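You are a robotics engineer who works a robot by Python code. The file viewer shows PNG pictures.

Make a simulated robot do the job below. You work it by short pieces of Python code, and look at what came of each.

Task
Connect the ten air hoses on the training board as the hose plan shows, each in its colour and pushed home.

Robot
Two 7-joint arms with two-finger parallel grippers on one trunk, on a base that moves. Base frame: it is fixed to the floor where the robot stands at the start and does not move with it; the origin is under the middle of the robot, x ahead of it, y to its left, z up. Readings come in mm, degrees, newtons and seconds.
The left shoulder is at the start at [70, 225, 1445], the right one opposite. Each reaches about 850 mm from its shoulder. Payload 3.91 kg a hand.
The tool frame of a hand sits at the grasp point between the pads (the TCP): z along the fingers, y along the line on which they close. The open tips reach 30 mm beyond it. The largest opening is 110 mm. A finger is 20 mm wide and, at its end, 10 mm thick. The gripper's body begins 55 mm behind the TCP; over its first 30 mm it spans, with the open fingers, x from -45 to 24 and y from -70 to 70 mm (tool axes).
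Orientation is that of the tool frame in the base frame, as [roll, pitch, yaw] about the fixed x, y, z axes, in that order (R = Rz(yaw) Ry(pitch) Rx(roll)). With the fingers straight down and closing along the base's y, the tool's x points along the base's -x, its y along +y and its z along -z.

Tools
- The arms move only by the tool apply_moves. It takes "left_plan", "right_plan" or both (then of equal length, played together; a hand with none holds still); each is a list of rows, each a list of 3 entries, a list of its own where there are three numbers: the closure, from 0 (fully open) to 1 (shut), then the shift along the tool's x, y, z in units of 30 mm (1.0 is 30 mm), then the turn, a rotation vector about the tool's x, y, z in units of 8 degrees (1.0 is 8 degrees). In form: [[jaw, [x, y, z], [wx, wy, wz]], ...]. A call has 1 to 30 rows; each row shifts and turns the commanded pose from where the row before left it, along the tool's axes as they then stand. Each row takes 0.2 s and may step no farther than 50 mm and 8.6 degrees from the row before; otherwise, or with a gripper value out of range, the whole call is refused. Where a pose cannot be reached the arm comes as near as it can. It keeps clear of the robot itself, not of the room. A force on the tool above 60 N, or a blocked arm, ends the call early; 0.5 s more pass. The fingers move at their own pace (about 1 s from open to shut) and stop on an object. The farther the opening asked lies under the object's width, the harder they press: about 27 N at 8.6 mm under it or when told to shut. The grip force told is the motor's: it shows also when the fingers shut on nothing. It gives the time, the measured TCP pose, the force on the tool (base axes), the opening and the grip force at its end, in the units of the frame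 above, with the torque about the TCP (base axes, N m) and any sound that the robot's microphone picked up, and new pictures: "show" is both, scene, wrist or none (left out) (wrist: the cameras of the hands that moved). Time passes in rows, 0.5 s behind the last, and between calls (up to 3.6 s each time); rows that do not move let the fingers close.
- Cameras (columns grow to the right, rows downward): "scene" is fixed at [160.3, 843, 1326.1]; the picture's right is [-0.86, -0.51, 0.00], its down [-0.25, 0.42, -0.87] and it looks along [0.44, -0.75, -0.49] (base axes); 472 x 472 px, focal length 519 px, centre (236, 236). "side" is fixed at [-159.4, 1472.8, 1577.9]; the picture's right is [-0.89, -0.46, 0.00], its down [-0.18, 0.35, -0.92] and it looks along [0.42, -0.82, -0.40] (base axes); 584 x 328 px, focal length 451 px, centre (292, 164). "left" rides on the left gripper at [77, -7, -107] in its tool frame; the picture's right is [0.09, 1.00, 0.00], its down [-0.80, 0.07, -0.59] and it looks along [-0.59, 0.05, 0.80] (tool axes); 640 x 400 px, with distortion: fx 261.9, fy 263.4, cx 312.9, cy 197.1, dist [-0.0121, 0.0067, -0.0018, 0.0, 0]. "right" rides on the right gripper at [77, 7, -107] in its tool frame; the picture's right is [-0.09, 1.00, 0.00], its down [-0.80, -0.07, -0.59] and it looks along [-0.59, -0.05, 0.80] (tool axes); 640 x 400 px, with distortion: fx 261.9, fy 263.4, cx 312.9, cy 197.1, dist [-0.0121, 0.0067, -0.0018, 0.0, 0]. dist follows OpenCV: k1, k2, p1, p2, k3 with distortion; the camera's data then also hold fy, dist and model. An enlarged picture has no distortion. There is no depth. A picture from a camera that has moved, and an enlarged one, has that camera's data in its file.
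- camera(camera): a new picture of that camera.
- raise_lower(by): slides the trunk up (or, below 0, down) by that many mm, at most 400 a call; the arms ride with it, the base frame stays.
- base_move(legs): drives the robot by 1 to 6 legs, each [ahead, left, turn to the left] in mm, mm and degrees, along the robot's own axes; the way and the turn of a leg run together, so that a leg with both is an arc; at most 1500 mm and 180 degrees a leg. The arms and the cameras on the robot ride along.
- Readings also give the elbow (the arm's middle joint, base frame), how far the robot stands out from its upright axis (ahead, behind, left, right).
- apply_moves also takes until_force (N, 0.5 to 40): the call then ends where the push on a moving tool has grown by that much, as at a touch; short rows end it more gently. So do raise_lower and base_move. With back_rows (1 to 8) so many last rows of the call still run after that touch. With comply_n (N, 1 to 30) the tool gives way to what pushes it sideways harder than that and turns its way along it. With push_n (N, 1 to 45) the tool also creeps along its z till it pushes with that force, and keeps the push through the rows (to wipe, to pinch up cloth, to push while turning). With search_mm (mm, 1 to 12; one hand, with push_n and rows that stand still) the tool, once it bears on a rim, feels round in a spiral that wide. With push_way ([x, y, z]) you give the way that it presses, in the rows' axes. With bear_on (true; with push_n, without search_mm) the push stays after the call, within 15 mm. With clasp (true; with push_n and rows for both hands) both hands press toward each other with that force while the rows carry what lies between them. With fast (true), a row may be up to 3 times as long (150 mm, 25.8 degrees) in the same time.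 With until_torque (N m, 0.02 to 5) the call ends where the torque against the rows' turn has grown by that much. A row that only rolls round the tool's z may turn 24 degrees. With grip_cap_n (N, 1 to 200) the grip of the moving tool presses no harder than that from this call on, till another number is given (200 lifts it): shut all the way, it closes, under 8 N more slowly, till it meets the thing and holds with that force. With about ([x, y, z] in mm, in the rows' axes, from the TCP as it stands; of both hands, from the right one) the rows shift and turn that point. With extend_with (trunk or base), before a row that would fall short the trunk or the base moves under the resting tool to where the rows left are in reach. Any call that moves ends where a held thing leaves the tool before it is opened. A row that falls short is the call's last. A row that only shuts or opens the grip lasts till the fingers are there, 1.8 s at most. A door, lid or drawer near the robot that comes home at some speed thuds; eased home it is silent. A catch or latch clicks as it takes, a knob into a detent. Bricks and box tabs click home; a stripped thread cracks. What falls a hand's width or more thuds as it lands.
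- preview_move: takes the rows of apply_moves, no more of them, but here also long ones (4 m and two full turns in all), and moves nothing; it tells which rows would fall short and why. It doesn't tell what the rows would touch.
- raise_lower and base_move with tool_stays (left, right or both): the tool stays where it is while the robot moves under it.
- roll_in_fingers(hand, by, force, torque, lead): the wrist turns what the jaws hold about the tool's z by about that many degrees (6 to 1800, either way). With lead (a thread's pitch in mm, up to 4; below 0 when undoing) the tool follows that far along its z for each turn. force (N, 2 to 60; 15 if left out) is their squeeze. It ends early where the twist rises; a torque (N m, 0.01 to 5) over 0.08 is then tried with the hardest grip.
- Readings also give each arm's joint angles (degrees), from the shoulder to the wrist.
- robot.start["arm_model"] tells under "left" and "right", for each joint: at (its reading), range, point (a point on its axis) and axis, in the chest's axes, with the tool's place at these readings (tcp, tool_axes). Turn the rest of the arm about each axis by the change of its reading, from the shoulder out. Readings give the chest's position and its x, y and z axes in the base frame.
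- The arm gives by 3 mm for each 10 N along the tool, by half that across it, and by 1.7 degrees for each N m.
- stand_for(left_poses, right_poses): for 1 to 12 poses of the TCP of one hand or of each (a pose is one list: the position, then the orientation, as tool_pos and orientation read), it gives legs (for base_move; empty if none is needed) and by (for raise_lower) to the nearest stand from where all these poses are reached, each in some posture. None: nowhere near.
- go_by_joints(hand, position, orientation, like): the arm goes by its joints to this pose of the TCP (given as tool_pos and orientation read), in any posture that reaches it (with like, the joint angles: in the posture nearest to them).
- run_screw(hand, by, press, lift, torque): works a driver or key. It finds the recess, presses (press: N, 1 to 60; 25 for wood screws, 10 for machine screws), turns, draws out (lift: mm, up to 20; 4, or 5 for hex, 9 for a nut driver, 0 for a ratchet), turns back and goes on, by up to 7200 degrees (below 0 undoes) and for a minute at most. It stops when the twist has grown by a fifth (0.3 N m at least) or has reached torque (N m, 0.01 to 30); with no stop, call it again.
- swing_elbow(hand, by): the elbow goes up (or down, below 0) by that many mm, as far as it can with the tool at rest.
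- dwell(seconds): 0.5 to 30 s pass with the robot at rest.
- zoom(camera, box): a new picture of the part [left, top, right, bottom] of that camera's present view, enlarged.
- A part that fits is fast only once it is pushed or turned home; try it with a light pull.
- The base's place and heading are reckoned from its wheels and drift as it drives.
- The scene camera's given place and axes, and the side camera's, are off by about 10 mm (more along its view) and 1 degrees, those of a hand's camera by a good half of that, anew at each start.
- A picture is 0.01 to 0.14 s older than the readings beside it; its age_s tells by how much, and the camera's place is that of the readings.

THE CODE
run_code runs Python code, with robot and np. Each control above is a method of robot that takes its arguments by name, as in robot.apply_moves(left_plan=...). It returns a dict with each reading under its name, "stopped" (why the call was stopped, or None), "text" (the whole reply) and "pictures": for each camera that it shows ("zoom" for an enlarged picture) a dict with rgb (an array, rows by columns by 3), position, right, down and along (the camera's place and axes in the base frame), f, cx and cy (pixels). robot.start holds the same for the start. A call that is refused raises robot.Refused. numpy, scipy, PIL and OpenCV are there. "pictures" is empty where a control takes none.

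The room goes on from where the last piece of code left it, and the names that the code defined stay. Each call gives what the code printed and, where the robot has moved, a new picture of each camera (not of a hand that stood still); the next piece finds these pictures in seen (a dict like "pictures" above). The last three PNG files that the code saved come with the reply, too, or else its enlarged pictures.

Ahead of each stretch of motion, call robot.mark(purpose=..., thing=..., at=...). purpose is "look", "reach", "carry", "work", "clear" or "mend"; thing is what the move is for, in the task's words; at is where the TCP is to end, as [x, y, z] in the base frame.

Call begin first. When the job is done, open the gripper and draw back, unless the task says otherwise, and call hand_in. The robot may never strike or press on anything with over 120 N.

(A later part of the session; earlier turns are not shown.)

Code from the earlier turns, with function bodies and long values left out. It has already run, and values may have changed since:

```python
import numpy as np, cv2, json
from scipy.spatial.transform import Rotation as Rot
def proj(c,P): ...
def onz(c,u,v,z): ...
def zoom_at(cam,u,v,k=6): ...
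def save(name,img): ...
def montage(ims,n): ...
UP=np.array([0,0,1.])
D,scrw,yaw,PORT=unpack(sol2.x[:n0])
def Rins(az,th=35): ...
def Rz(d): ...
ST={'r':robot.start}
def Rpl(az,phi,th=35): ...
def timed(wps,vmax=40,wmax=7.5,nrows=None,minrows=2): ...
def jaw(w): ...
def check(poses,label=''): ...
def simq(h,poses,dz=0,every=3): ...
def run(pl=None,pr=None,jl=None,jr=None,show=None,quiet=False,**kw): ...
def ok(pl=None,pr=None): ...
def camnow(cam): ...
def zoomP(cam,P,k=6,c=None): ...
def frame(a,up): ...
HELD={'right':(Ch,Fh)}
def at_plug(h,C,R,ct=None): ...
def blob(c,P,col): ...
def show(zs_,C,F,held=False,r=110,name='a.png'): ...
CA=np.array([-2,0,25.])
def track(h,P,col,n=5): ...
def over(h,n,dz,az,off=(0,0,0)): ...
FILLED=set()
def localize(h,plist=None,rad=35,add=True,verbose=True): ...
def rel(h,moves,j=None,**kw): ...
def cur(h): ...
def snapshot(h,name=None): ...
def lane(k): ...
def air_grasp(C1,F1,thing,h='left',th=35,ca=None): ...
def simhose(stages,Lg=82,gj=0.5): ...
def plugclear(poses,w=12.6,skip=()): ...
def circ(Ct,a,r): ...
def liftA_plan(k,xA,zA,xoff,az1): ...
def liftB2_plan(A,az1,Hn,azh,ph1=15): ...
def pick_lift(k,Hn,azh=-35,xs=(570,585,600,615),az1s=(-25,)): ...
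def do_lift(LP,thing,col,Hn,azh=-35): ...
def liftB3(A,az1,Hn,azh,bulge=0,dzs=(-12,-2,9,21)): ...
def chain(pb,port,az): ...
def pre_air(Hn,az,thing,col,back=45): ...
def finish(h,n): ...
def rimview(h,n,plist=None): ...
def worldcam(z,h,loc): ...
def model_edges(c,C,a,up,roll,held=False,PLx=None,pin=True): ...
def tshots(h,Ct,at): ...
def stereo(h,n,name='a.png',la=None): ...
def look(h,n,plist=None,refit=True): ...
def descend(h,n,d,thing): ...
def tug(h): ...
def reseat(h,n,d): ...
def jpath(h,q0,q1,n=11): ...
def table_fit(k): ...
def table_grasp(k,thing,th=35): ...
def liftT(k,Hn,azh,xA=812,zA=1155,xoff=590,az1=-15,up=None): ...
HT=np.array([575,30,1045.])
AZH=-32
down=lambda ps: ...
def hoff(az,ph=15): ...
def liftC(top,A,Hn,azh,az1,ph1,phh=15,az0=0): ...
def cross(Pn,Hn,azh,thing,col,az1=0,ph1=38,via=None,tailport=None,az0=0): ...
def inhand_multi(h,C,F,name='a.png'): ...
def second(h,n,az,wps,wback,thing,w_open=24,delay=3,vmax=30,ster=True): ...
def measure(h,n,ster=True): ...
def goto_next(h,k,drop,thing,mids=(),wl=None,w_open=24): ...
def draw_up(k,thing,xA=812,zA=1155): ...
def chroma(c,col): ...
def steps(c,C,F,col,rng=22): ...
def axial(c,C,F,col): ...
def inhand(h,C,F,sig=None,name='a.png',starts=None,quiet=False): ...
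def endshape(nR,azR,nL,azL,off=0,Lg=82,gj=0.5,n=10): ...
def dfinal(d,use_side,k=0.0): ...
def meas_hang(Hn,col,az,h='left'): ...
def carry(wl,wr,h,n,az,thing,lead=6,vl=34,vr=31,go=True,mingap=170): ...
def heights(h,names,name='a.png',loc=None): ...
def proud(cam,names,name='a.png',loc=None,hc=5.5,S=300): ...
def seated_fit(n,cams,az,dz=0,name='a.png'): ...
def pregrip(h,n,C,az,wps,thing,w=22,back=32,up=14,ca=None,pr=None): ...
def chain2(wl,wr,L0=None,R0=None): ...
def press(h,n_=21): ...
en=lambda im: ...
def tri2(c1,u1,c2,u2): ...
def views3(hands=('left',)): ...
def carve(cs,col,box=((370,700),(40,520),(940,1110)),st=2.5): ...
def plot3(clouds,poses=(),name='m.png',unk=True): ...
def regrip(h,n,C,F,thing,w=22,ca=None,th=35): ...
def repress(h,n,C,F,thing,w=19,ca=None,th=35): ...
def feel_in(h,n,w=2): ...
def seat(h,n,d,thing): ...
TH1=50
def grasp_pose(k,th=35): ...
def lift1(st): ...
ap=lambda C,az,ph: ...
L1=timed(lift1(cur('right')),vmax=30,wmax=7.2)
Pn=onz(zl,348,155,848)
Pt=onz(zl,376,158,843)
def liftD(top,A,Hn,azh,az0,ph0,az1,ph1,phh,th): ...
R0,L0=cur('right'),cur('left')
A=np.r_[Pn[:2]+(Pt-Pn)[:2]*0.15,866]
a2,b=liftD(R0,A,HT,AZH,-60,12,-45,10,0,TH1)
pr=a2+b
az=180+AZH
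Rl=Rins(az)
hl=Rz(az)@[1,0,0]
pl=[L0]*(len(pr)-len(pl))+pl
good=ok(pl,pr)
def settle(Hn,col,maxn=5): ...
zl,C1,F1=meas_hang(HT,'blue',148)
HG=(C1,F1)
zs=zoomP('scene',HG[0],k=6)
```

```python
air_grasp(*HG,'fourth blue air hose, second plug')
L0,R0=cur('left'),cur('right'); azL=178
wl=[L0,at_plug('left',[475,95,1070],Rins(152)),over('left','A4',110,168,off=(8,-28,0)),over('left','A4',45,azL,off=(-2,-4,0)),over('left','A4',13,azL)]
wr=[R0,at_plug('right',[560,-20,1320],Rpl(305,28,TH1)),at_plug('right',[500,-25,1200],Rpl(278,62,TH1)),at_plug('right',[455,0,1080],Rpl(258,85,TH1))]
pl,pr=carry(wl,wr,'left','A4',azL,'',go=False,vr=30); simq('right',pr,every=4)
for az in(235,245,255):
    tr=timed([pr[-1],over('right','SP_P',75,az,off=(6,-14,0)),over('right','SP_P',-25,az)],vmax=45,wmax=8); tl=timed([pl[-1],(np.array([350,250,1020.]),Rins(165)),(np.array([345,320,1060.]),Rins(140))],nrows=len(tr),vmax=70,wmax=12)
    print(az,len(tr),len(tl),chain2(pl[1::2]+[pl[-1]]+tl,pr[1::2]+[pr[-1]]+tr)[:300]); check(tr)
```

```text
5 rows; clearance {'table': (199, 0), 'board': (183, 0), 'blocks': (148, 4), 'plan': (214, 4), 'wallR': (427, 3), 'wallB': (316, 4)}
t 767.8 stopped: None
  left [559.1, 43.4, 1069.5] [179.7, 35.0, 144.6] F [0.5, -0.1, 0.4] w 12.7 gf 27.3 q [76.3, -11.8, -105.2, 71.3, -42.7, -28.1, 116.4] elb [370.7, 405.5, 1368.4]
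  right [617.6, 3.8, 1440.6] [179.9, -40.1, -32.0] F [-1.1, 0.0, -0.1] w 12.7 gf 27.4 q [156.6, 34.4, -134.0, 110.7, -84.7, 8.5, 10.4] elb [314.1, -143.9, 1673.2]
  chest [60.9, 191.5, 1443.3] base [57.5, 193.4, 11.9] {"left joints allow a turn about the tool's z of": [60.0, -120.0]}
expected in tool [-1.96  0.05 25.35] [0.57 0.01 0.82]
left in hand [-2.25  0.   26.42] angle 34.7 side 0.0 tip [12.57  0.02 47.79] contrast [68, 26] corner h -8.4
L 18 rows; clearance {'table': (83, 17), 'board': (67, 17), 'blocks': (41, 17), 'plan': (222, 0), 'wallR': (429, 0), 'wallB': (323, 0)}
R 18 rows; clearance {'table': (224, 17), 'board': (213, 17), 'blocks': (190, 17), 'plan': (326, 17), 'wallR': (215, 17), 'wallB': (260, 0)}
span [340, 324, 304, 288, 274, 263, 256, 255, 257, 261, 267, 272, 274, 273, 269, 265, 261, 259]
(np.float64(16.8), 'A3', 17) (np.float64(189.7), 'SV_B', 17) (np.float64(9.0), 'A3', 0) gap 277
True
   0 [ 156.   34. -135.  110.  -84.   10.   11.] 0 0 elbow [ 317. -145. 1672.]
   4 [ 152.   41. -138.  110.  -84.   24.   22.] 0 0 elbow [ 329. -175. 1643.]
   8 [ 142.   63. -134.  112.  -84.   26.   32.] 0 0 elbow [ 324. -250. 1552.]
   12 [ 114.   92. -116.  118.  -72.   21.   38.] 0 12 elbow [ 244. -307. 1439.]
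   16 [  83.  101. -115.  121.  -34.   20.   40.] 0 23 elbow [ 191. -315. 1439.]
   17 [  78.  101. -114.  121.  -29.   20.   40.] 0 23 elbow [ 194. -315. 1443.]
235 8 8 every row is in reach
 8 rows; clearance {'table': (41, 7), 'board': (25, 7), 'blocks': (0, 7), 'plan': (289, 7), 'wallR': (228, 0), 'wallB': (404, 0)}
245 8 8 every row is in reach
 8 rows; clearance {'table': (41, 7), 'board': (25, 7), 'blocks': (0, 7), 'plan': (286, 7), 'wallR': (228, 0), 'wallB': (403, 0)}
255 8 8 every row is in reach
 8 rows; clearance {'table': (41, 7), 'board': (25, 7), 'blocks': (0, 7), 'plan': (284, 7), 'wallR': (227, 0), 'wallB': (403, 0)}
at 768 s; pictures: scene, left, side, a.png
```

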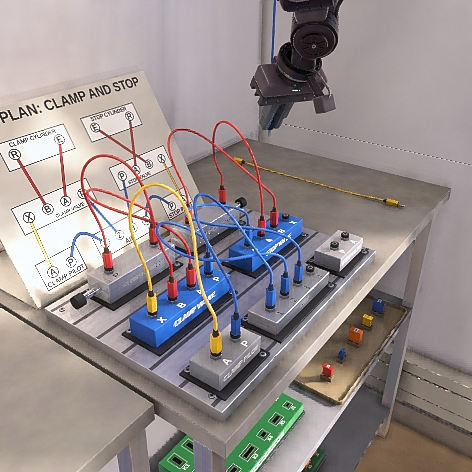

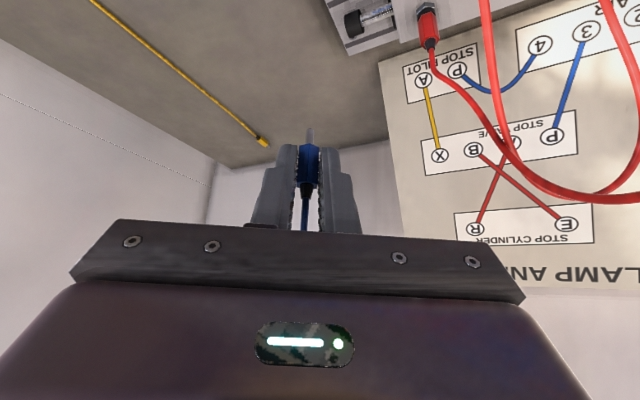

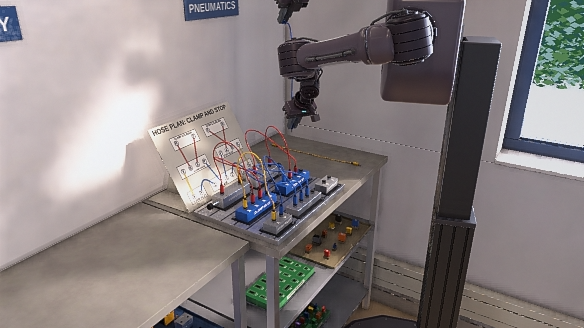

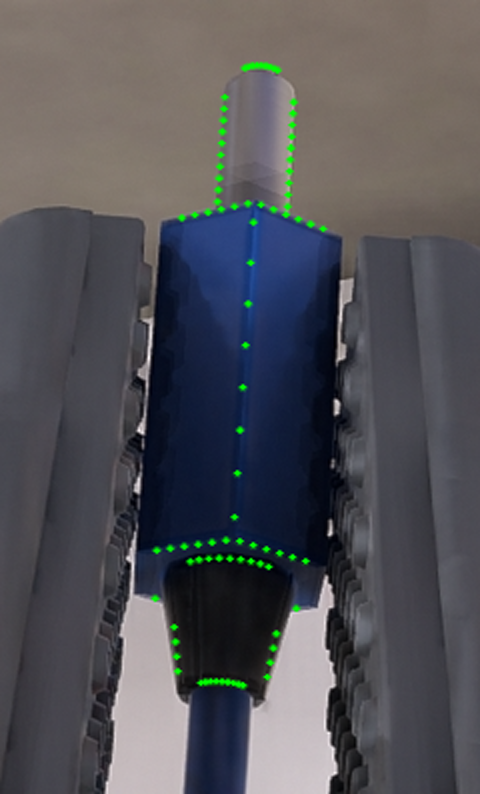

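```python
wr=[R0,at_plug('right',[570,0,1320],Rpl(305,28,TH1)),at_plug('right',[515,10,1205],Rpl(278,58,TH1)),at_plug('right',[465,35,1085],Rpl(255,80,TH1))]
pl,pr=carry(wl,wr,'left','A4',azL,'',go=False,vr=29); simq('right',pr,every=6)
d=carry(wl,wr,'left','A4',azL,'fourth blue air hose to AIR 4',vr=29)
```

```text
L 18 rows; clearance {'table': (83, 17), 'board': (67, 17), 'blocks': (41, 17), 'plan': (222, 0), 'wallR': (429, 0), 'wallB': (323, 0)}
R 18 rows; clearance {'table': (230, 17), 'board': (214, 17), 'blocks': (185, 17), 'plan': (318, 17), 'wallR': (265, 17), 'wallB': (259, 0)}
span [341, 324, 305, 288, 273, 261, 251, 247, 245, 246, 248, 250, 251, 249, 246, 242, 238, 236]
(np.float64(16.8), 'A3', 17) (np.float64(170.9), 'SV_B', 17) (np.float64(9.0), 'A3', 0) gap 254
True
   0 [ 156.   34. -135.  109.  -84.   10.   11.] 0 0 elbow [ 318. -143. 1672.]
   6 [ 145.   45. -136.  108.  -82.   28.   30.] 0 2 elbow [ 347. -187. 1616.]
   12 [ 113.   84. -116.  120.  -68.   17.   49.] 0 16 elbow [ 279. -295. 1454.]
   17 [  78.   96. -110.  126.  -31.    9.   50.] 0 18 elbow [ 219. -312. 1438.]
L 18 rows; clearance {'table': (83, 17), 'board': (67, 17), 'blocks': (41, 17), 'plan': (222, 0), 'wallR': (429, 0), 'wallB': (323, 0)}
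R 18 rows; clearance {'table': (230, 17), 'board': (214, 17), 'blocks': (185, 17), 'plan': (318, 17), 'wallR': (265, 17), 'wallB': (259, 0)}
span [341, 324, 305, 288, 273, 261, 251, 247, 245, 246, 248, 250, 251, 249, 246, 242, 238, 236]
(np.float64(16.8), 'A3', 17) (np.float64(170.9), 'SV_B', 17) (np.float64(9.0), 'A3', 0) gap 254
True
t 771.9 stopped: None
  left [384.6, 205.0, 950.3] [-179.8, 34.7, 178.4] F [-0.5, 0.8, -0.7] w 12.7 gf 26.9 q [57.6, 10.1, -116.9, 100.7, -39.2, -69.6, 146.0] elb [311.7, 510.1, 1276.8]
  right [458.6, 13.4, 1098.6] [-179.7, 39.9, -104.9] F [-0.2, -0.2, -0.5] w 12.7 gf 27.1 q [97.7, 97.4, -128.7, 126.1, -33.9, 7.4, 48.3] elb [207.7, -309.6, 1432.7]
  chest [59.4, 190.6, 1444.7] base [57.5, 193.4, 11.9] {"left joints allow a turn about the tool's z of": [110.0, -190.0], "right joints allow a turn about the tool's z of": [120.0, -220.0]}
left in hand [-2.19 -0.05 26.54] angle 34.7 side 0.1 tip [12.63 -0.02 47.91] contrast [122, 23] corner h -8.4
loc left ['SV_X', 'SP_A', 'SP_P', 'A4'] corr [-0.95  0.31  0.43  0.    0.05 -0.03] res [0.1 0.1 0.  0.2] sd [0.26 0.2  0.24]
tip->port (base) [  3.24   1.84 -11.33] plug axis [-0. -0. -1.]
loc right ['SV_X', 'SP_P', 'A4'] corr [-0.15 -1.39 -0.55  0.04  0.21  0.02] res [0.4 0.5 0.7] sd [0.71 0.51 0.55]
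side view shift (np.int64(15), np.float64(0.9564332281977599), np.float64(-0.0003960124685556121)) along [-1.   -0.05  0.  ]
at 772 s; pictures: scene, right, left, side, b.png, a.png
```

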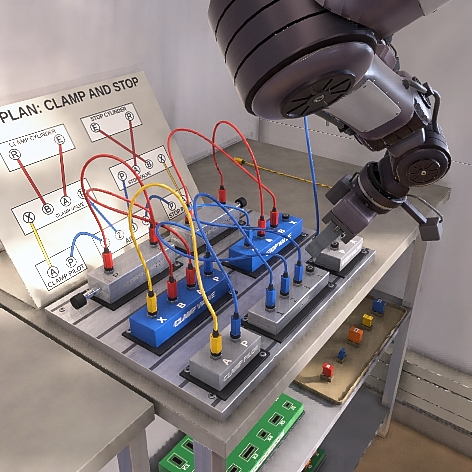

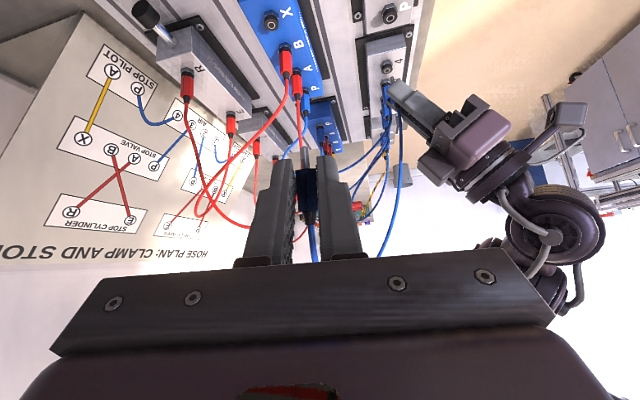

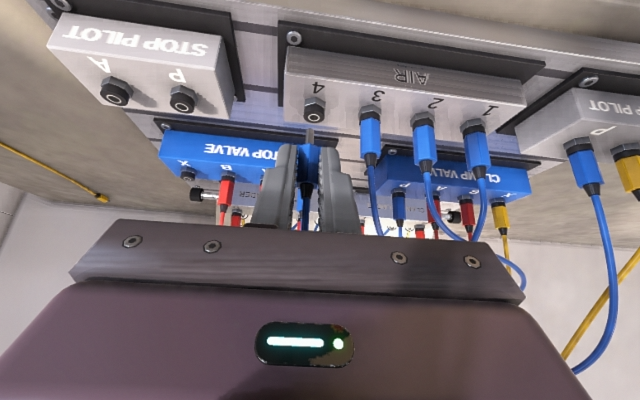

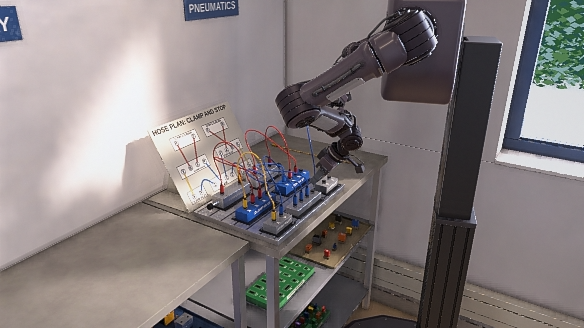

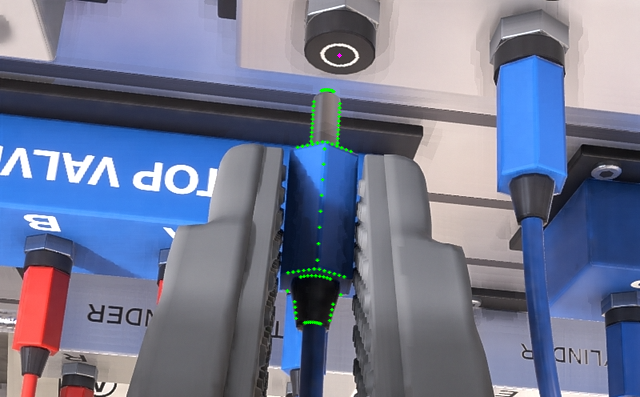

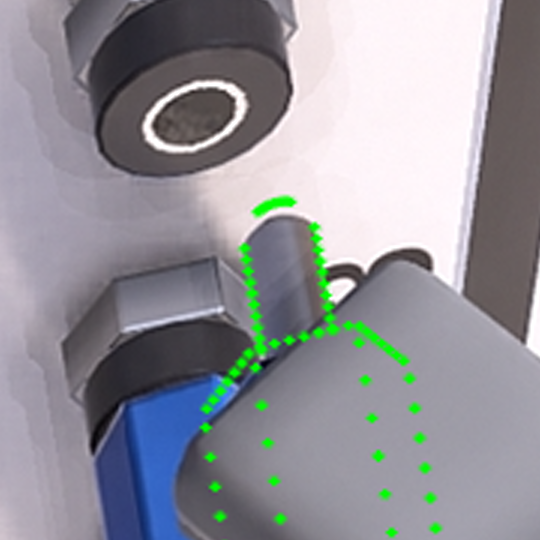

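```python
dd=dfinal(d,True,0.5); print(dd)
seat('left','A4',dd,'fourth blue air hose into AIR 4')
```

```text
side view says 1.15
[  4.11   1.82 -11.92]
t 773.5 stop stopped in row 5 ( depth ~1.5 F [1.0, -0.3, -0.8]
in the mouth
t 776.9 stop: stopped in row 3 (left hand): it sank and bears again, or is held from two sides; the commanded pose is now the measured one | moved [ -0.76   0.05 -11.43] turn [-0.03 -0.92  0.27] F [-0.8, 0.2, 2.4] T [0.05, 0.1, 0.02] w 12.7 {'left_mean force': [-1.07, 1.28, 7.75], 'right_mean force': [-0.1, 0.0, -0.24], 'the left tool went since the first touch': [-0.6, 0.5, -12.3], 'heard': 'snap', 'stopped in row 3 (left hand)': 'it sank and bears again, or is held from two sides; the commanded pose is now the measured one'}
t 777.6 stop: None | moved [ 0.23 -0.02 -0.76] turn [ 0.16  0.21 -0.03] F [-2.8, 1.3, -3.6] T [0.03, 0.2, 0.01] w 12.7 {}
SEATED A4
at 778 s; pictures: scene, left, side, a.png
```

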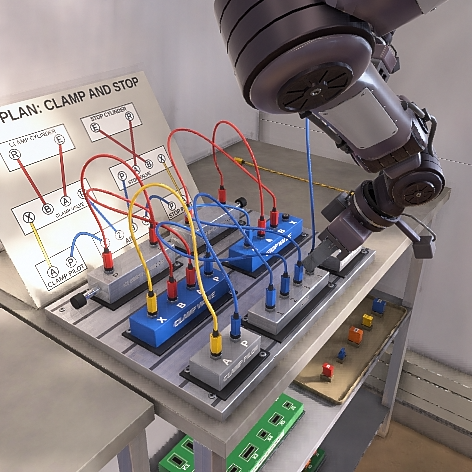

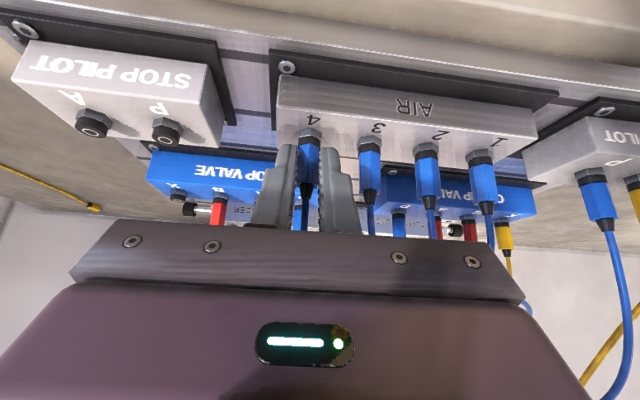

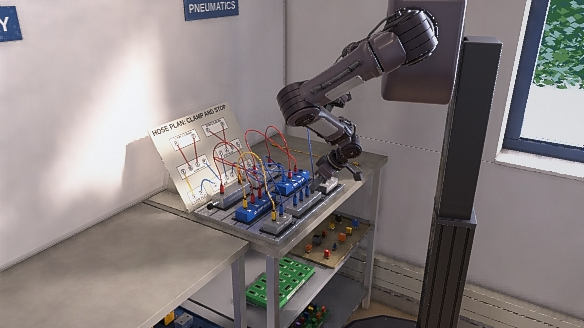

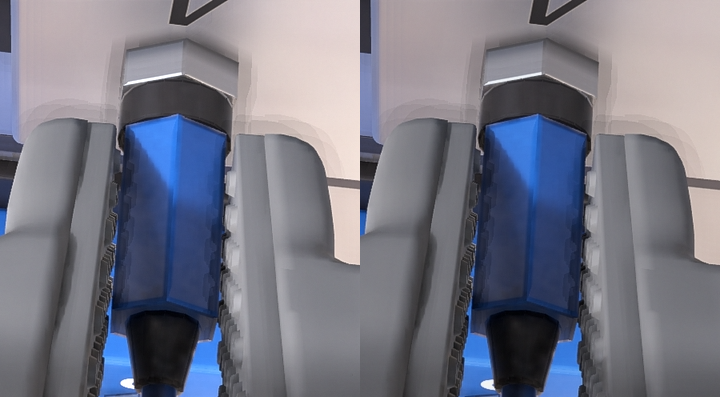

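```python
d=second('right','SP_P',245,[over('right','SP_P',85,247,off=(14,-24,0)),over('right','SP_P',38,245,off=(1,-3,0))],[(np.array([335,235,1010.]),Rins(168)),(np.array([330,280,1040.]),Rins(150))],'fourth blue air hose to stop pilot P',delay=4,vmax=24,w_open=22)
```

```text
right 15 rows; clearance {'table': (79, 14), 'board': (63, 14), 'blocks': (33, 14), 'plan': (306, 14), 'wallR': (266, 0), 'wallB': (388, 0)}
left 15 rows; clearance {'table': (55, 0), 'board': (39, 0), 'blocks': (14, 0), 'plan': (304, 0), 'wallR': (565, 2), 'wallB': (509, 0)}
(np.float64(67.7), 'A4', 15) (np.float64(15.0), 'A4', 0) (np.float64(67.0), 'A4', 0)
t 782.4 stopped: None
  left [329.5, 280.1, 1040.5] [-180.0, 35.5, 150.1] F [-0.6, -0.3, 0.7] w 39.2 gf 0.1 q [89.7, 25.0, -145.8, 133.2, -1.2, -56.6, 110.0] elb [326.7, 597.2, 1423.5]
  right [386.2, 101.7, 942.6] [-178.9, 49.7, -114.2] F [0.3, 0.9, 1.2] w 12.7 gf 27.3 q [47.0, 65.8, -124.6, 111.4, 24.9, -6.1, 44.5] elb [316.4, -260.6, 1341.8]
  chest [60.2, 192.4, 1443.1] base [57.5, 193.4, 11.9] {"left joints allow a turn about the tool's z of": [280.0, -210.0], "right joints allow a turn about the tool's z of": [130.0, -220.0]}
right in hand [-9.7  -0.   25.31] angle 49.7 side -0.0 tip [10.14 -0.01 42.12] contrast [25, 33] corner h -3.8
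loc right ['SP_P'] corr [-0.04 -0.32 -1.31 -0.02  0.   -0.  ] res [0.1] sd [0.62 1.09 0.45]
tip->port (base) [-1.43  0.48 -9.79] plug axis [ 0.01 -0.01 -1.  ]
loc left ['SP_A', 'SP_P'] corr [-0.91 -0.13 -0.47  0.    0.07 -0.05] res [0.2 0.2] sd [0.97 0.87 0.89]
side view shift (np.int64(19), np.float64(-1.9116644716111313), np.float64(0.0032872272531204727)) along [0.77 0.63 0.  ]
at 782 s; pictures: scene, right, left, side, b.png, a.png
```

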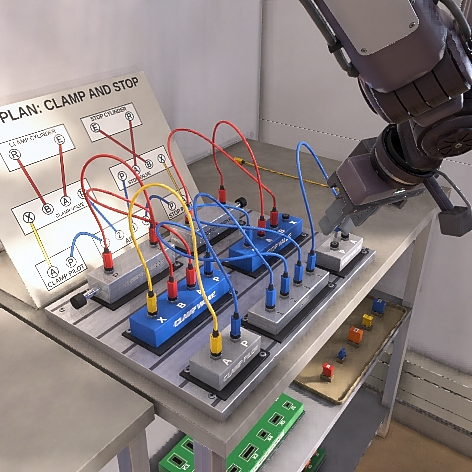

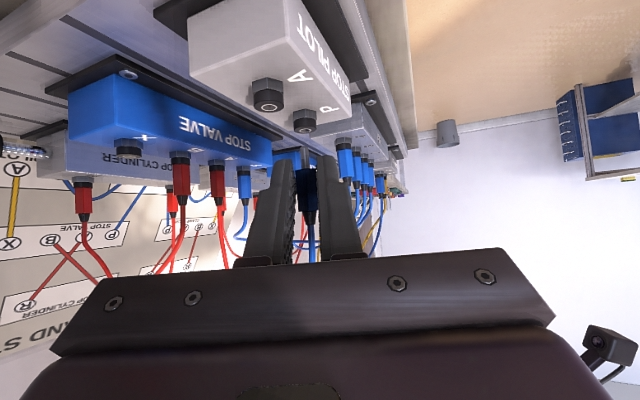

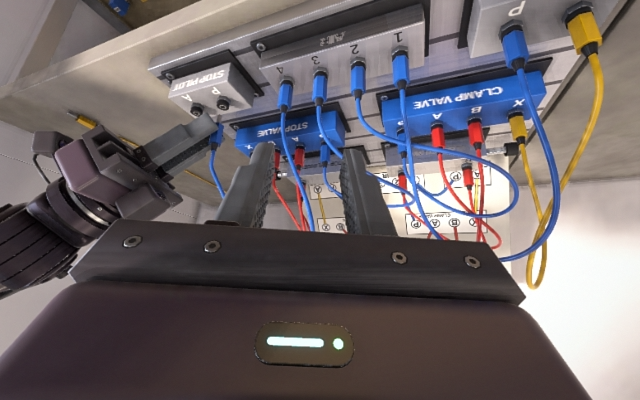

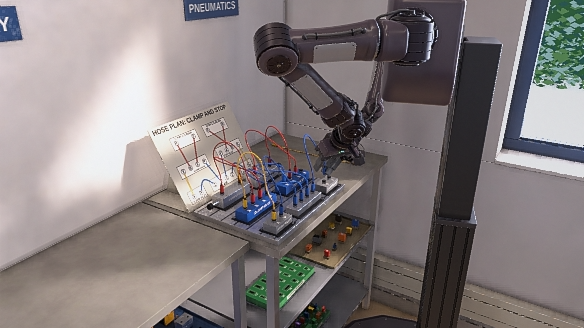

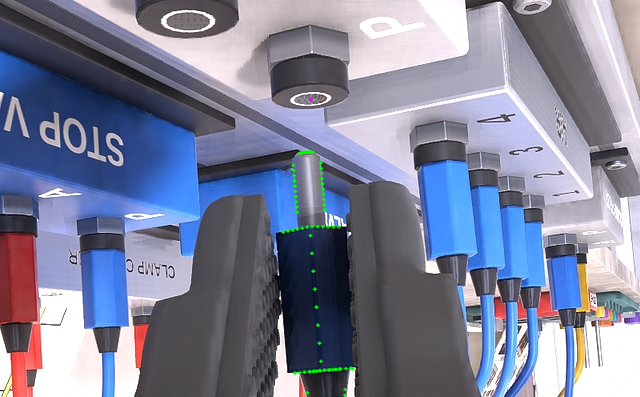

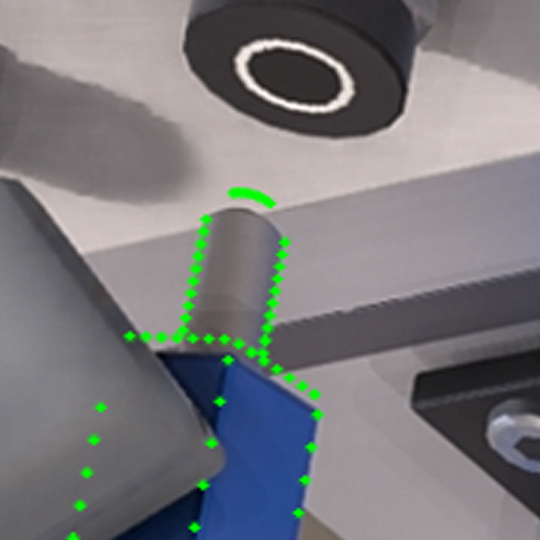

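```python
dd=dfinal(d,True,2.2); print(dd,ST['v'])
seat('right','SP_P',dd,'fourth blue air hose into stop pilot P')
```

```text
side view says 2.13
[ -0.42   2.29 -10.34] [ 0.47  0.85 -0.26]
t 784.0 stop stopped in row 5 ( depth ~1.4 F [-0.3, -0.6, -0.5]
in the mouth
t 787.2 stop: stopped in row 3 (right hand): it sank and bears again, or is held from two sides; the commanded pose is now the measured one | moved [ -0.38  -2.59 -10.57] turn [ 3.4  -1.6   0.11] F [-1.6, -1.2, 2.8] T [-0.03, 0.04, 0.0] w 12.7 {'left_mean force': [0.09, -0.04, 0.07], 'right_mean force': [-1.21, -1.82, 7.69], 'the right tool went since the first touch': [-0.8, -1.8, -7.2], 'stopped in row 3 (right hand)': 'it sank and bears again, or is held from two sides; the commanded pose is now the measured one'}
NOT CONFIRMED SP_P
at 787 s; pictures: scene, right, side, a.png
```

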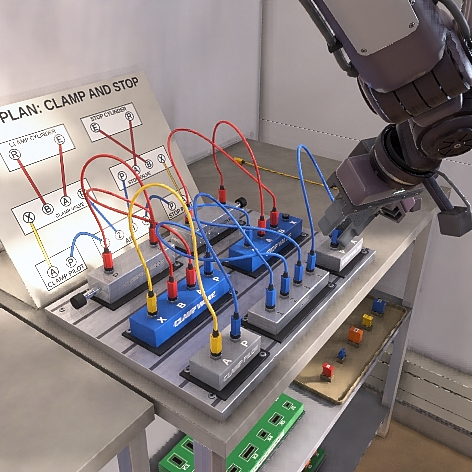

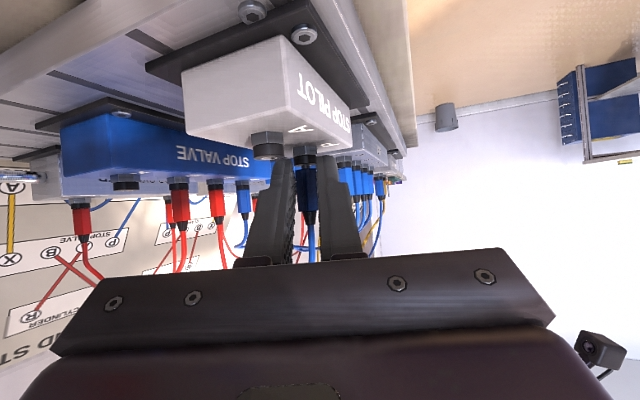

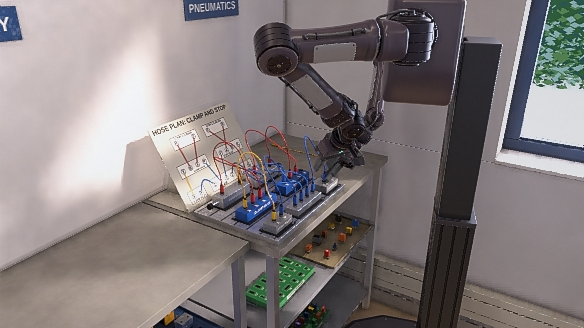

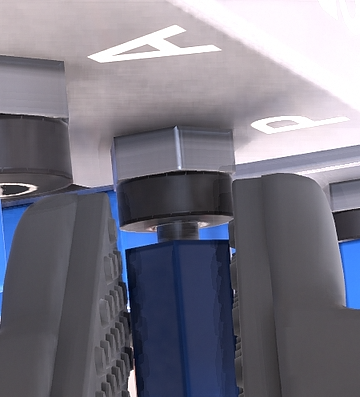

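```python
loc=localize('left',add=False,verbose=False); c=worldcam(zoom_at('left',*proj(camnow('left'),PORT['SP_P']+[0,0,10]),k=6),'left',loc)
im=c['rgb'].copy()
for Y,col in((circ(PORT['SP_P'],UP,6.9),(255,0,255)),(np.array([PORT['SP_P'],PORT['SP_P']+[0,0,45]]),(0,255,0))): cv2.polylines(im,[proj(c,Y).round().astype(np.int32)],False,col,1,cv2.LINE_AA)
save('a.png',cv2.resize(im[:,120:520],None,fx=2,fy=2,interpolation=cv2.INTER_CUBIC))
zs=zoomP('scene',PORT['SP_P']+[0,0,10]); im=zs['rgb'].copy(); cv2.polylines(im,[proj(zs,np.array([PORT['SP_P'],PORT['SP_P']+[0,0,45]])).round().astype(np.int32)],False,(0,255,0),1,cv2.LINE_AA); save('b.png',cv2.resize(im[90:380,90:380],None,fx=3,fy=3,interpolation=cv2.INTER_CUBIC))
p,R=cur('right'); print(p,R@HELD['right'][1][:,0],ST['r']['right_orientation']); inhand('right',*HELD['right'],name='m.png')
```

```text
loc left [] corr [0. 0. 0. 0. 0. 0.] res [] sd [1.2 1.2 1.2]
[385.58 100.93 920.7 ] [ 0.02  0.06 -1.  ] [179.9, 53.2, -115.1]
right in hand [-5.58  0.02 20.83] angle 49.7 side -1.3 tip [14.25 -0.55 37.64] contrast [24, 47] corner h -9.8
at 787 s; pictures: a.png, b.png, m.png
```

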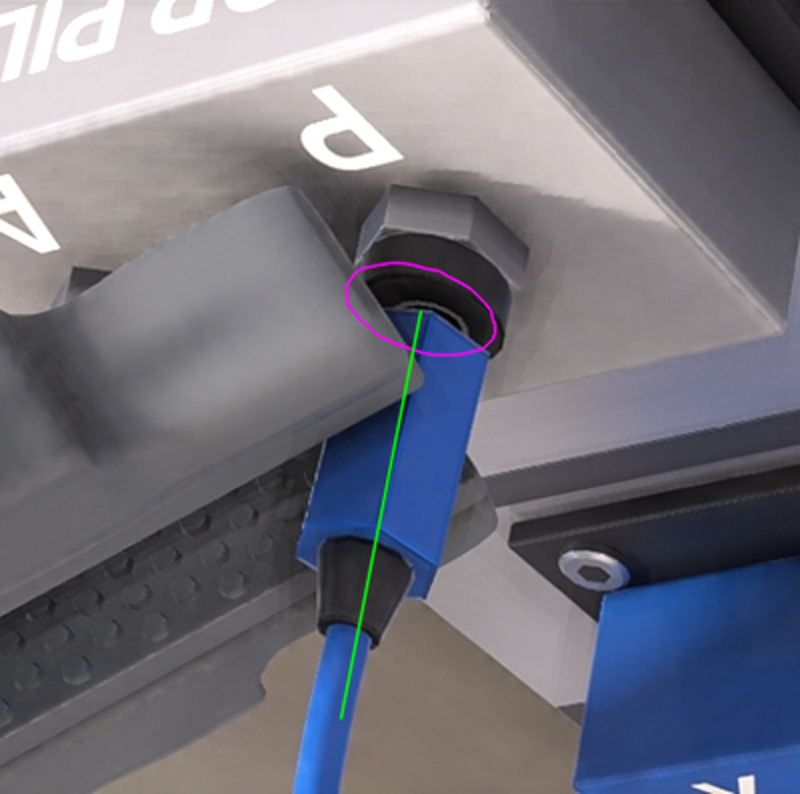

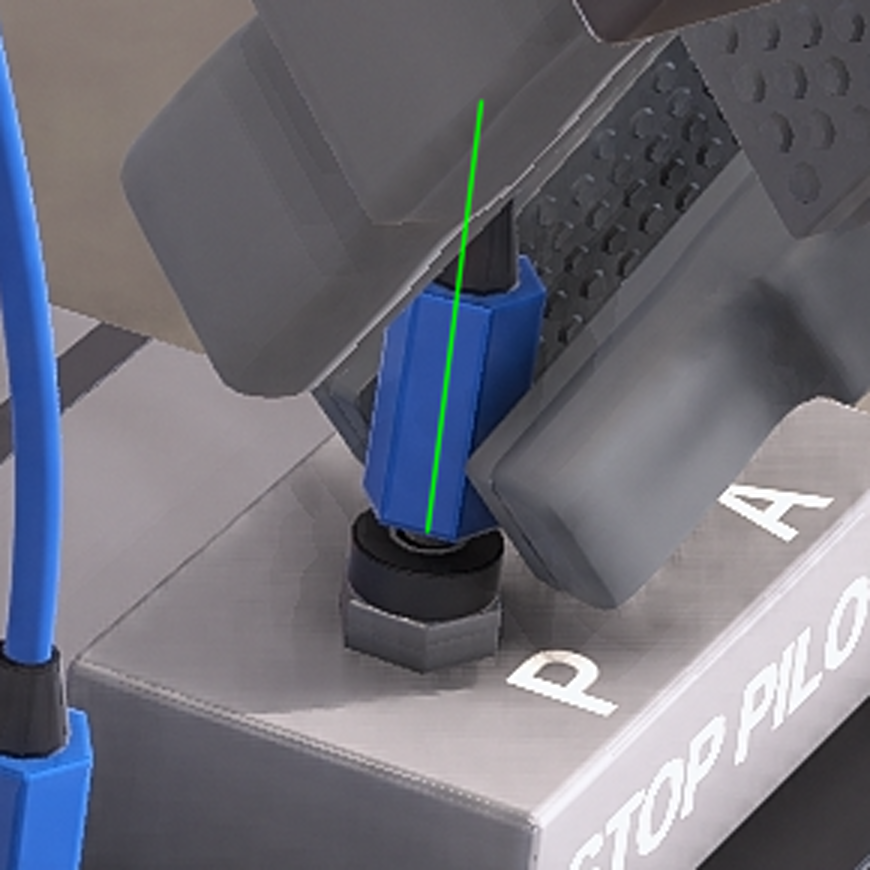

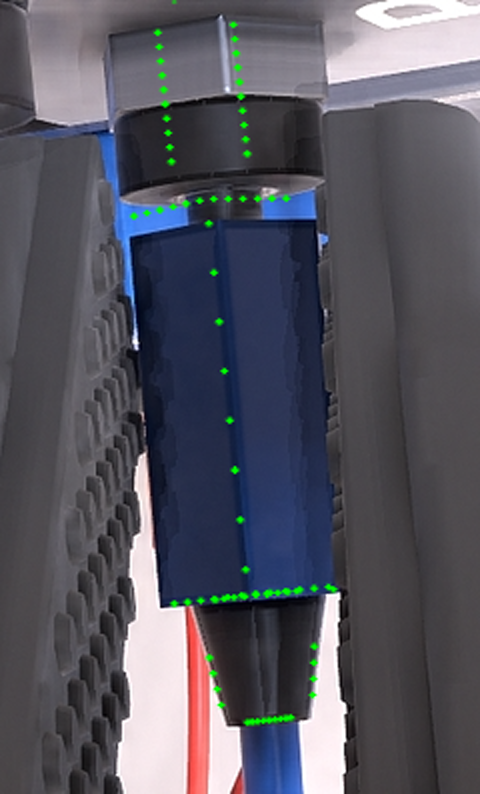

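```python
h='right'; a_=np.array([np.sin(np.radians(49.7)),0,np.cos(np.radians(49.7))]); HELD[h]=(np.array([-8.6,0,23.5]),frame(a_,np.array([a_[2],0,-a_[0]])))
p,R=cur(h); ax=R@a_; Rt=Rot.from_rotvec(np.cross(ax,-UP)*1.12).as_matrix(); piv=p+R@(HELD[h][0]+20*a_); print(ax,piv,np.degrees(Rot.from_matrix(Rt).as_rotvec()))
ps=[]
for s in(0.35,0.7,1.0):
    Rs=Rot.from_rotvec(Rot.from_matrix(Rt).as_rotvec()*s).as_matrix(); ps.append((piv+Rs@(p-piv),Rs@R))
robot.mark(purpose='work',thing='fourth blue air hose into stop pilot P',at=list(ps[-1][0]-[0,0,2.5])); run(pr=ps); print(ST['r']['right_ft_torque'])
if np.linalg.norm(ST['r']['right_force'])<10: finish(h,'SP_P')
```

```text
[ 0.02  0.06 -1.  ] [396.21 123.79 893.57] [-3.63  1.59  0.  ]
t 788.3 stopped: None
  left [329.3, 280.1, 1040.6] [-180.0, 35.5, 150.1] F [-0.1, -0.3, -0.1] w 39.2 gf 0.1 q [89.7, 25.1, -145.8, 133.1, -1.2, -56.6, 110.0] elb [326.7, 597.2, 1423.5]
  right [386.7, 103.7, 921.1] [-179.9, 49.1, -114.9] F [-1.5, -0.4, 2.5] w 12.7 gf 27.7 q [44.3, 62.6, -122.9, 107.0, 24.9, -5.4, 46.0] elb [321.2, -246.4, 1323.3]
  chest [59.3, 193.5, 1442.1] base [57.5, 193.4, 11.9] {"right joints allow a turn about the tool's z of": [130.0, -220.0]}
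[0.07, 0.03, 0.03]
t 789.4 stop: None | moved [ 0.25 -0.69 -0.21] turn [ 1.03 -0.74  0.01] F [-4.6, -4.5, 19.2] T [0.24, -0.11, -0.02] w 12.7 {'left_mean force': [-0.17, 0.04, -0.04], 'right_mean force': [-3.77, -4.39, 17.08]}
NOT CONFIRMED SP_P
at 789 s; pictures: scene, right, side, a.png
```

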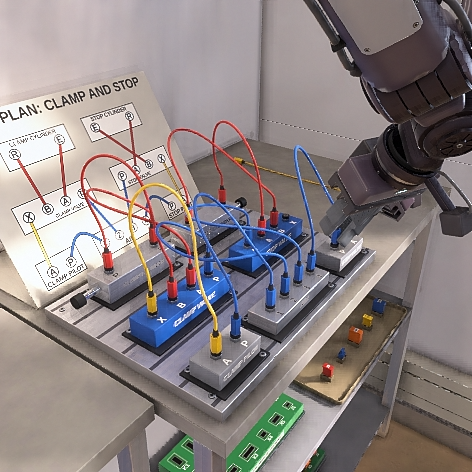

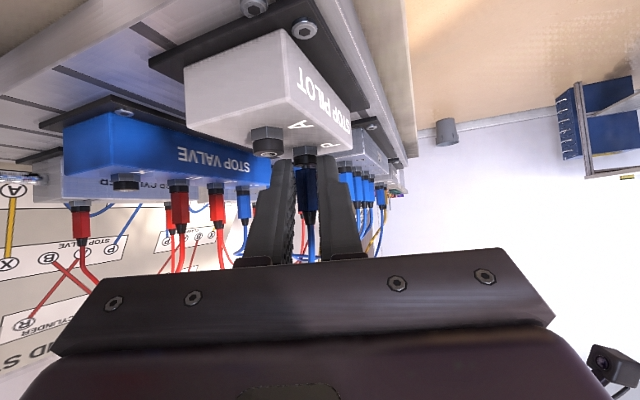

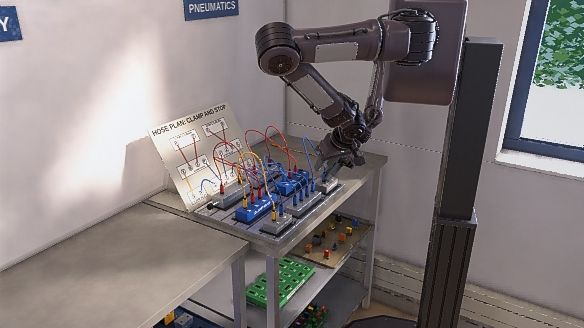

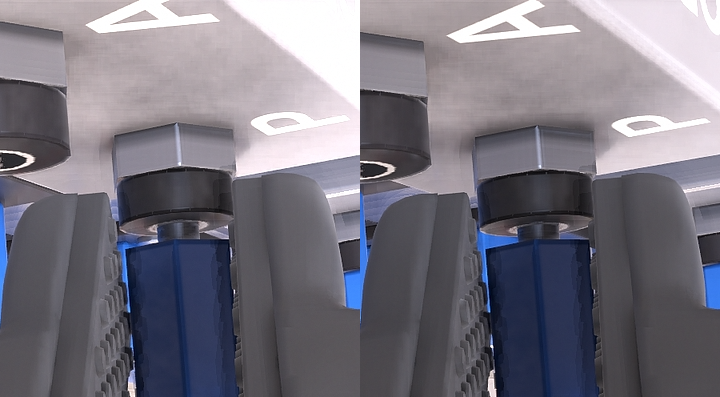

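```python
robot.mark(purpose='mend',thing='fourth blue air hose plug in stop pilot P',at=list(cur(h)[0]+[0,0,7]))
F0=ST['r']['right_force'][2]
rel(h,[[0,0,F0/2.4/2]]*2+[[0,0,0],[0,0,3.5],[0,0,3.5],[0,0,0]],j=[1.0,1.0,jaw(19),jaw(19),jaw(19),1.0])
c=worldcam(zoom_at('left',*proj(camnow('left'),PORT['SP_P']+[0,0,10]),k=6),'left',loc); save('b.png',cv2.resize(c['rgb'][:,120:520],None,fx=1.6,fy=1.6,interpolation=cv2.INTER_CUBIC)); save('a.png',snapshot(h))
```

```text
t 791.5 stop: None | moved [0.63 1.44 8.83] turn [-0.92  0.67  0.03] F [0.1, 0.3, 0.9] T [0.04, -0.02, 0.03] w 12.7 {}
at 792 s; pictures: scene, right, side, b.png, a.png
```

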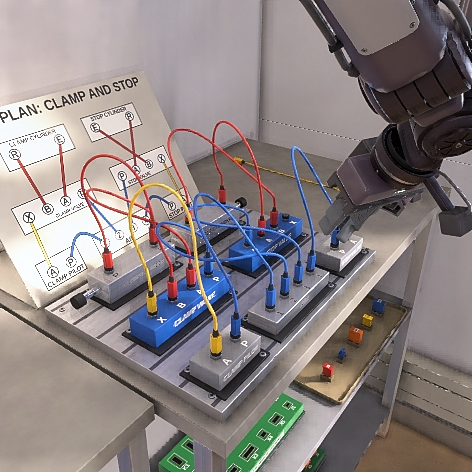

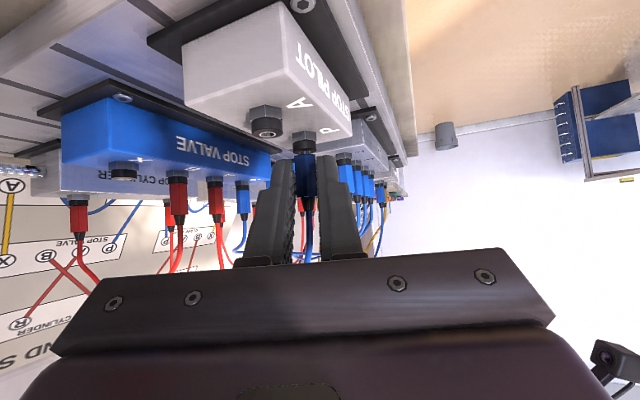

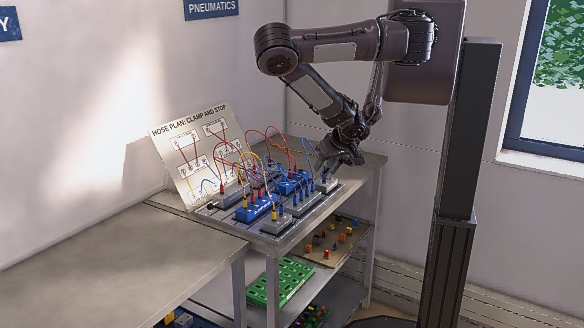

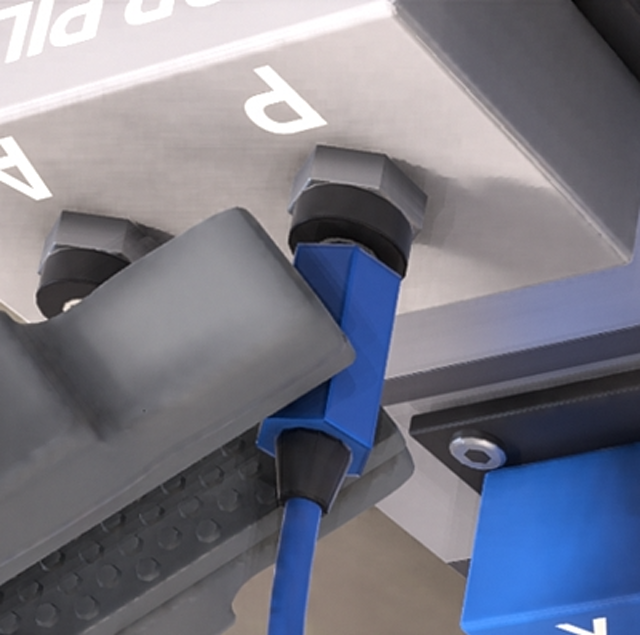

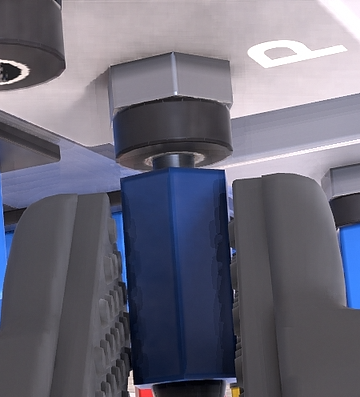

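```python
robot.mark(purpose='work',thing='fourth blue air hose into stop pilot P',at=list(cur(h)[0]-[0,0,2.5])); finish(h,'SP_P')
```

```text
t 792.7 stop: None | moved [-0.64  0.63 -3.49] turn [ 0.92 -0.45 -0.01] F [-2.0, -4.8, 23.3] T [0.27, -0.14, 0.0] w 12.7 {'left_mean force': [0.05, 0.04, -0.1], 'right_mean force': [-1.11, -2.64, 14.69], 'heard': 'snap'}
t 793.4 stop: None | moved [ 0.61 -0.26  0.69] turn [-1.14  0.59  0.04] F [-0.3, 1.9, 0.6] T [-0.04, 0.09, -0.03] w 12.7 {}
t 794.0 stop: None | moved [-0.7   0.22  0.97] turn [-0.19  0.17  0.07] F [-1.5, -0.2, -5.3] T [-0.18, 0.14, 0.0] w 12.7 {}
SEATED SP_P
at 794 s; pictures: scene, side, a.png
```

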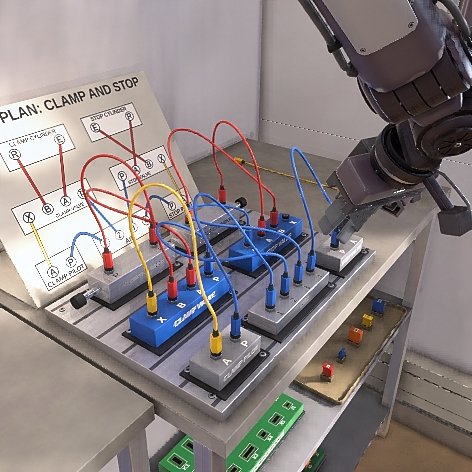

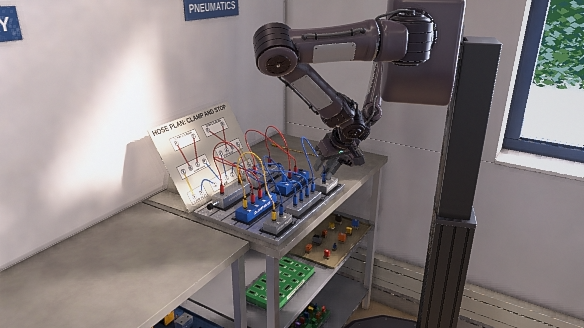

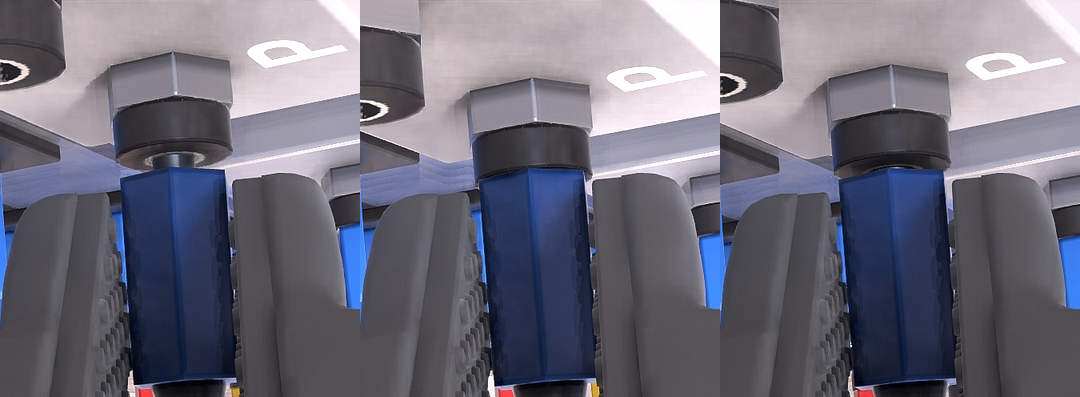

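```python
FILLED.discard('SP_P'); ims=[snapshot(h)]
for i in range(2):
    r=rel(h,[[0,0,1.5],[0,0,0],[0,0,0]]); ims.append(snapshot(h))
    if r['right_force'][2]<-9: break
save('a.png',montage([im[:260] for im in ims],len(ims)))
```

```text
t 794.7 stop: None | moved [ 0.5  -0.12  3.95] turn [ 0.37 -0.14 -0.02] F [-3.7, -0.8, -4.0] T [-0.1, 0.11, 0.05] w 12.7 {'left_mean force': [0.12, -0.1, 0.01], 'right_mean force': [-3.09, 0.06, -3.35]}
t 795.3 stop: None | moved [0.88 0.04 1.69] turn [0.04 0.05 0.02] F [-3.5, -0.8, -4.3] T [-0.08, 0.19, 0.06] w 12.7 {'left_mean force': [0.41, -0.1, 0.11], 'right_mean force': [-3.35, -0.87, -3.66]}
at 795 s; pictures: scene, right, side, a.png
```

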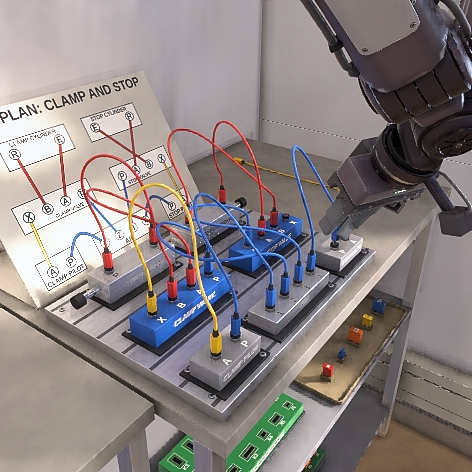

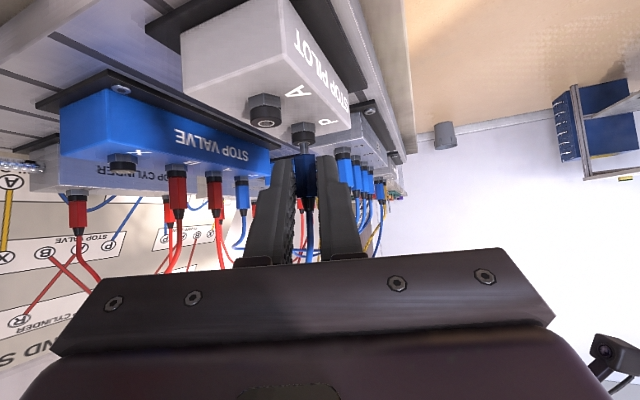

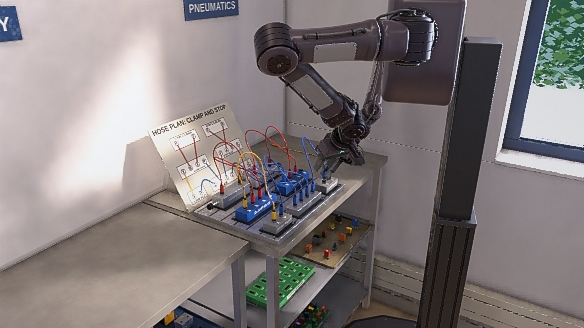

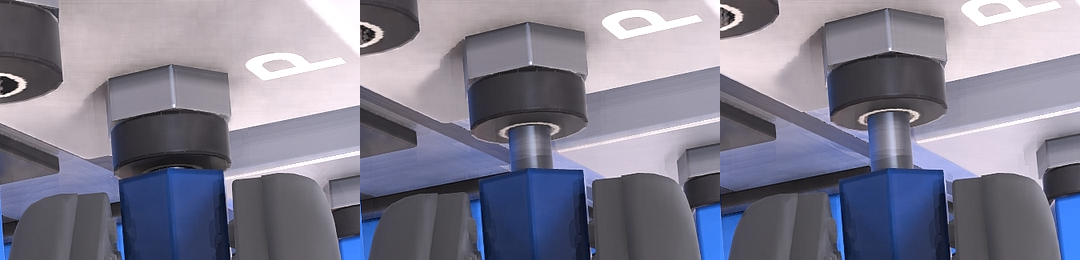

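```python
def collar_y(im,col=180):
    g=im[:,col-12:col+12].astype(float).mean((1,2)); return g
def slowpull(h,f=7.5,n=12,st=0.4):
    F0=np.mean([ST['r'][h+'_force'][2],(ST['r'].get(h+'_mean force') or ST['r'][h+'_force'])[2]])
    r=rel(h,[[0,0,st]]*n,until_force=float(max(0.6,f+F0))); return r
robot.mark(purpose='work',thing='fourth blue air hose into stop pilot P',at=list(cur(h)[0]-[0,0,7]))
r=rel(h,[[0,0,0]]*6,push_n=20,push_way=[0,0,-1]); ims=[snapshot(h)]
F0=r['right_force'][2]; r=rel(h,[[0,0,F0/3.0/4]]*4+[[0,0,0]]*2); ims.append(snapshot(h))
save('a.png',montage([im[:260] for im in ims],len(ims)))
```

```text
t 796.9 stop: None | moved [-0.54  0.15 -7.57] turn [ 1.18 -0.66 -0.03] F [-7.4, -6.5, 20.2] T [0.2, 0.03, 0.13] w 12.7 {'left_mean force': [0.05, 0.16, 0.24], 'right_mean force': [-5.74, -4.48, 11.31]}
t 798.2 stop: None | moved [0.21 0.37 0.46] turn [-0.9   0.53  0.22] F [-5.3, -1.8, 1.5] T [0.02, 0.12, 0.09] w 12.7 {'left_mean force': [0.48, -0.45, 0.01], 'right_mean force': [-4.42, -1.95, 1.63]}
at 798 s; pictures: scene, right, side, a.png
```

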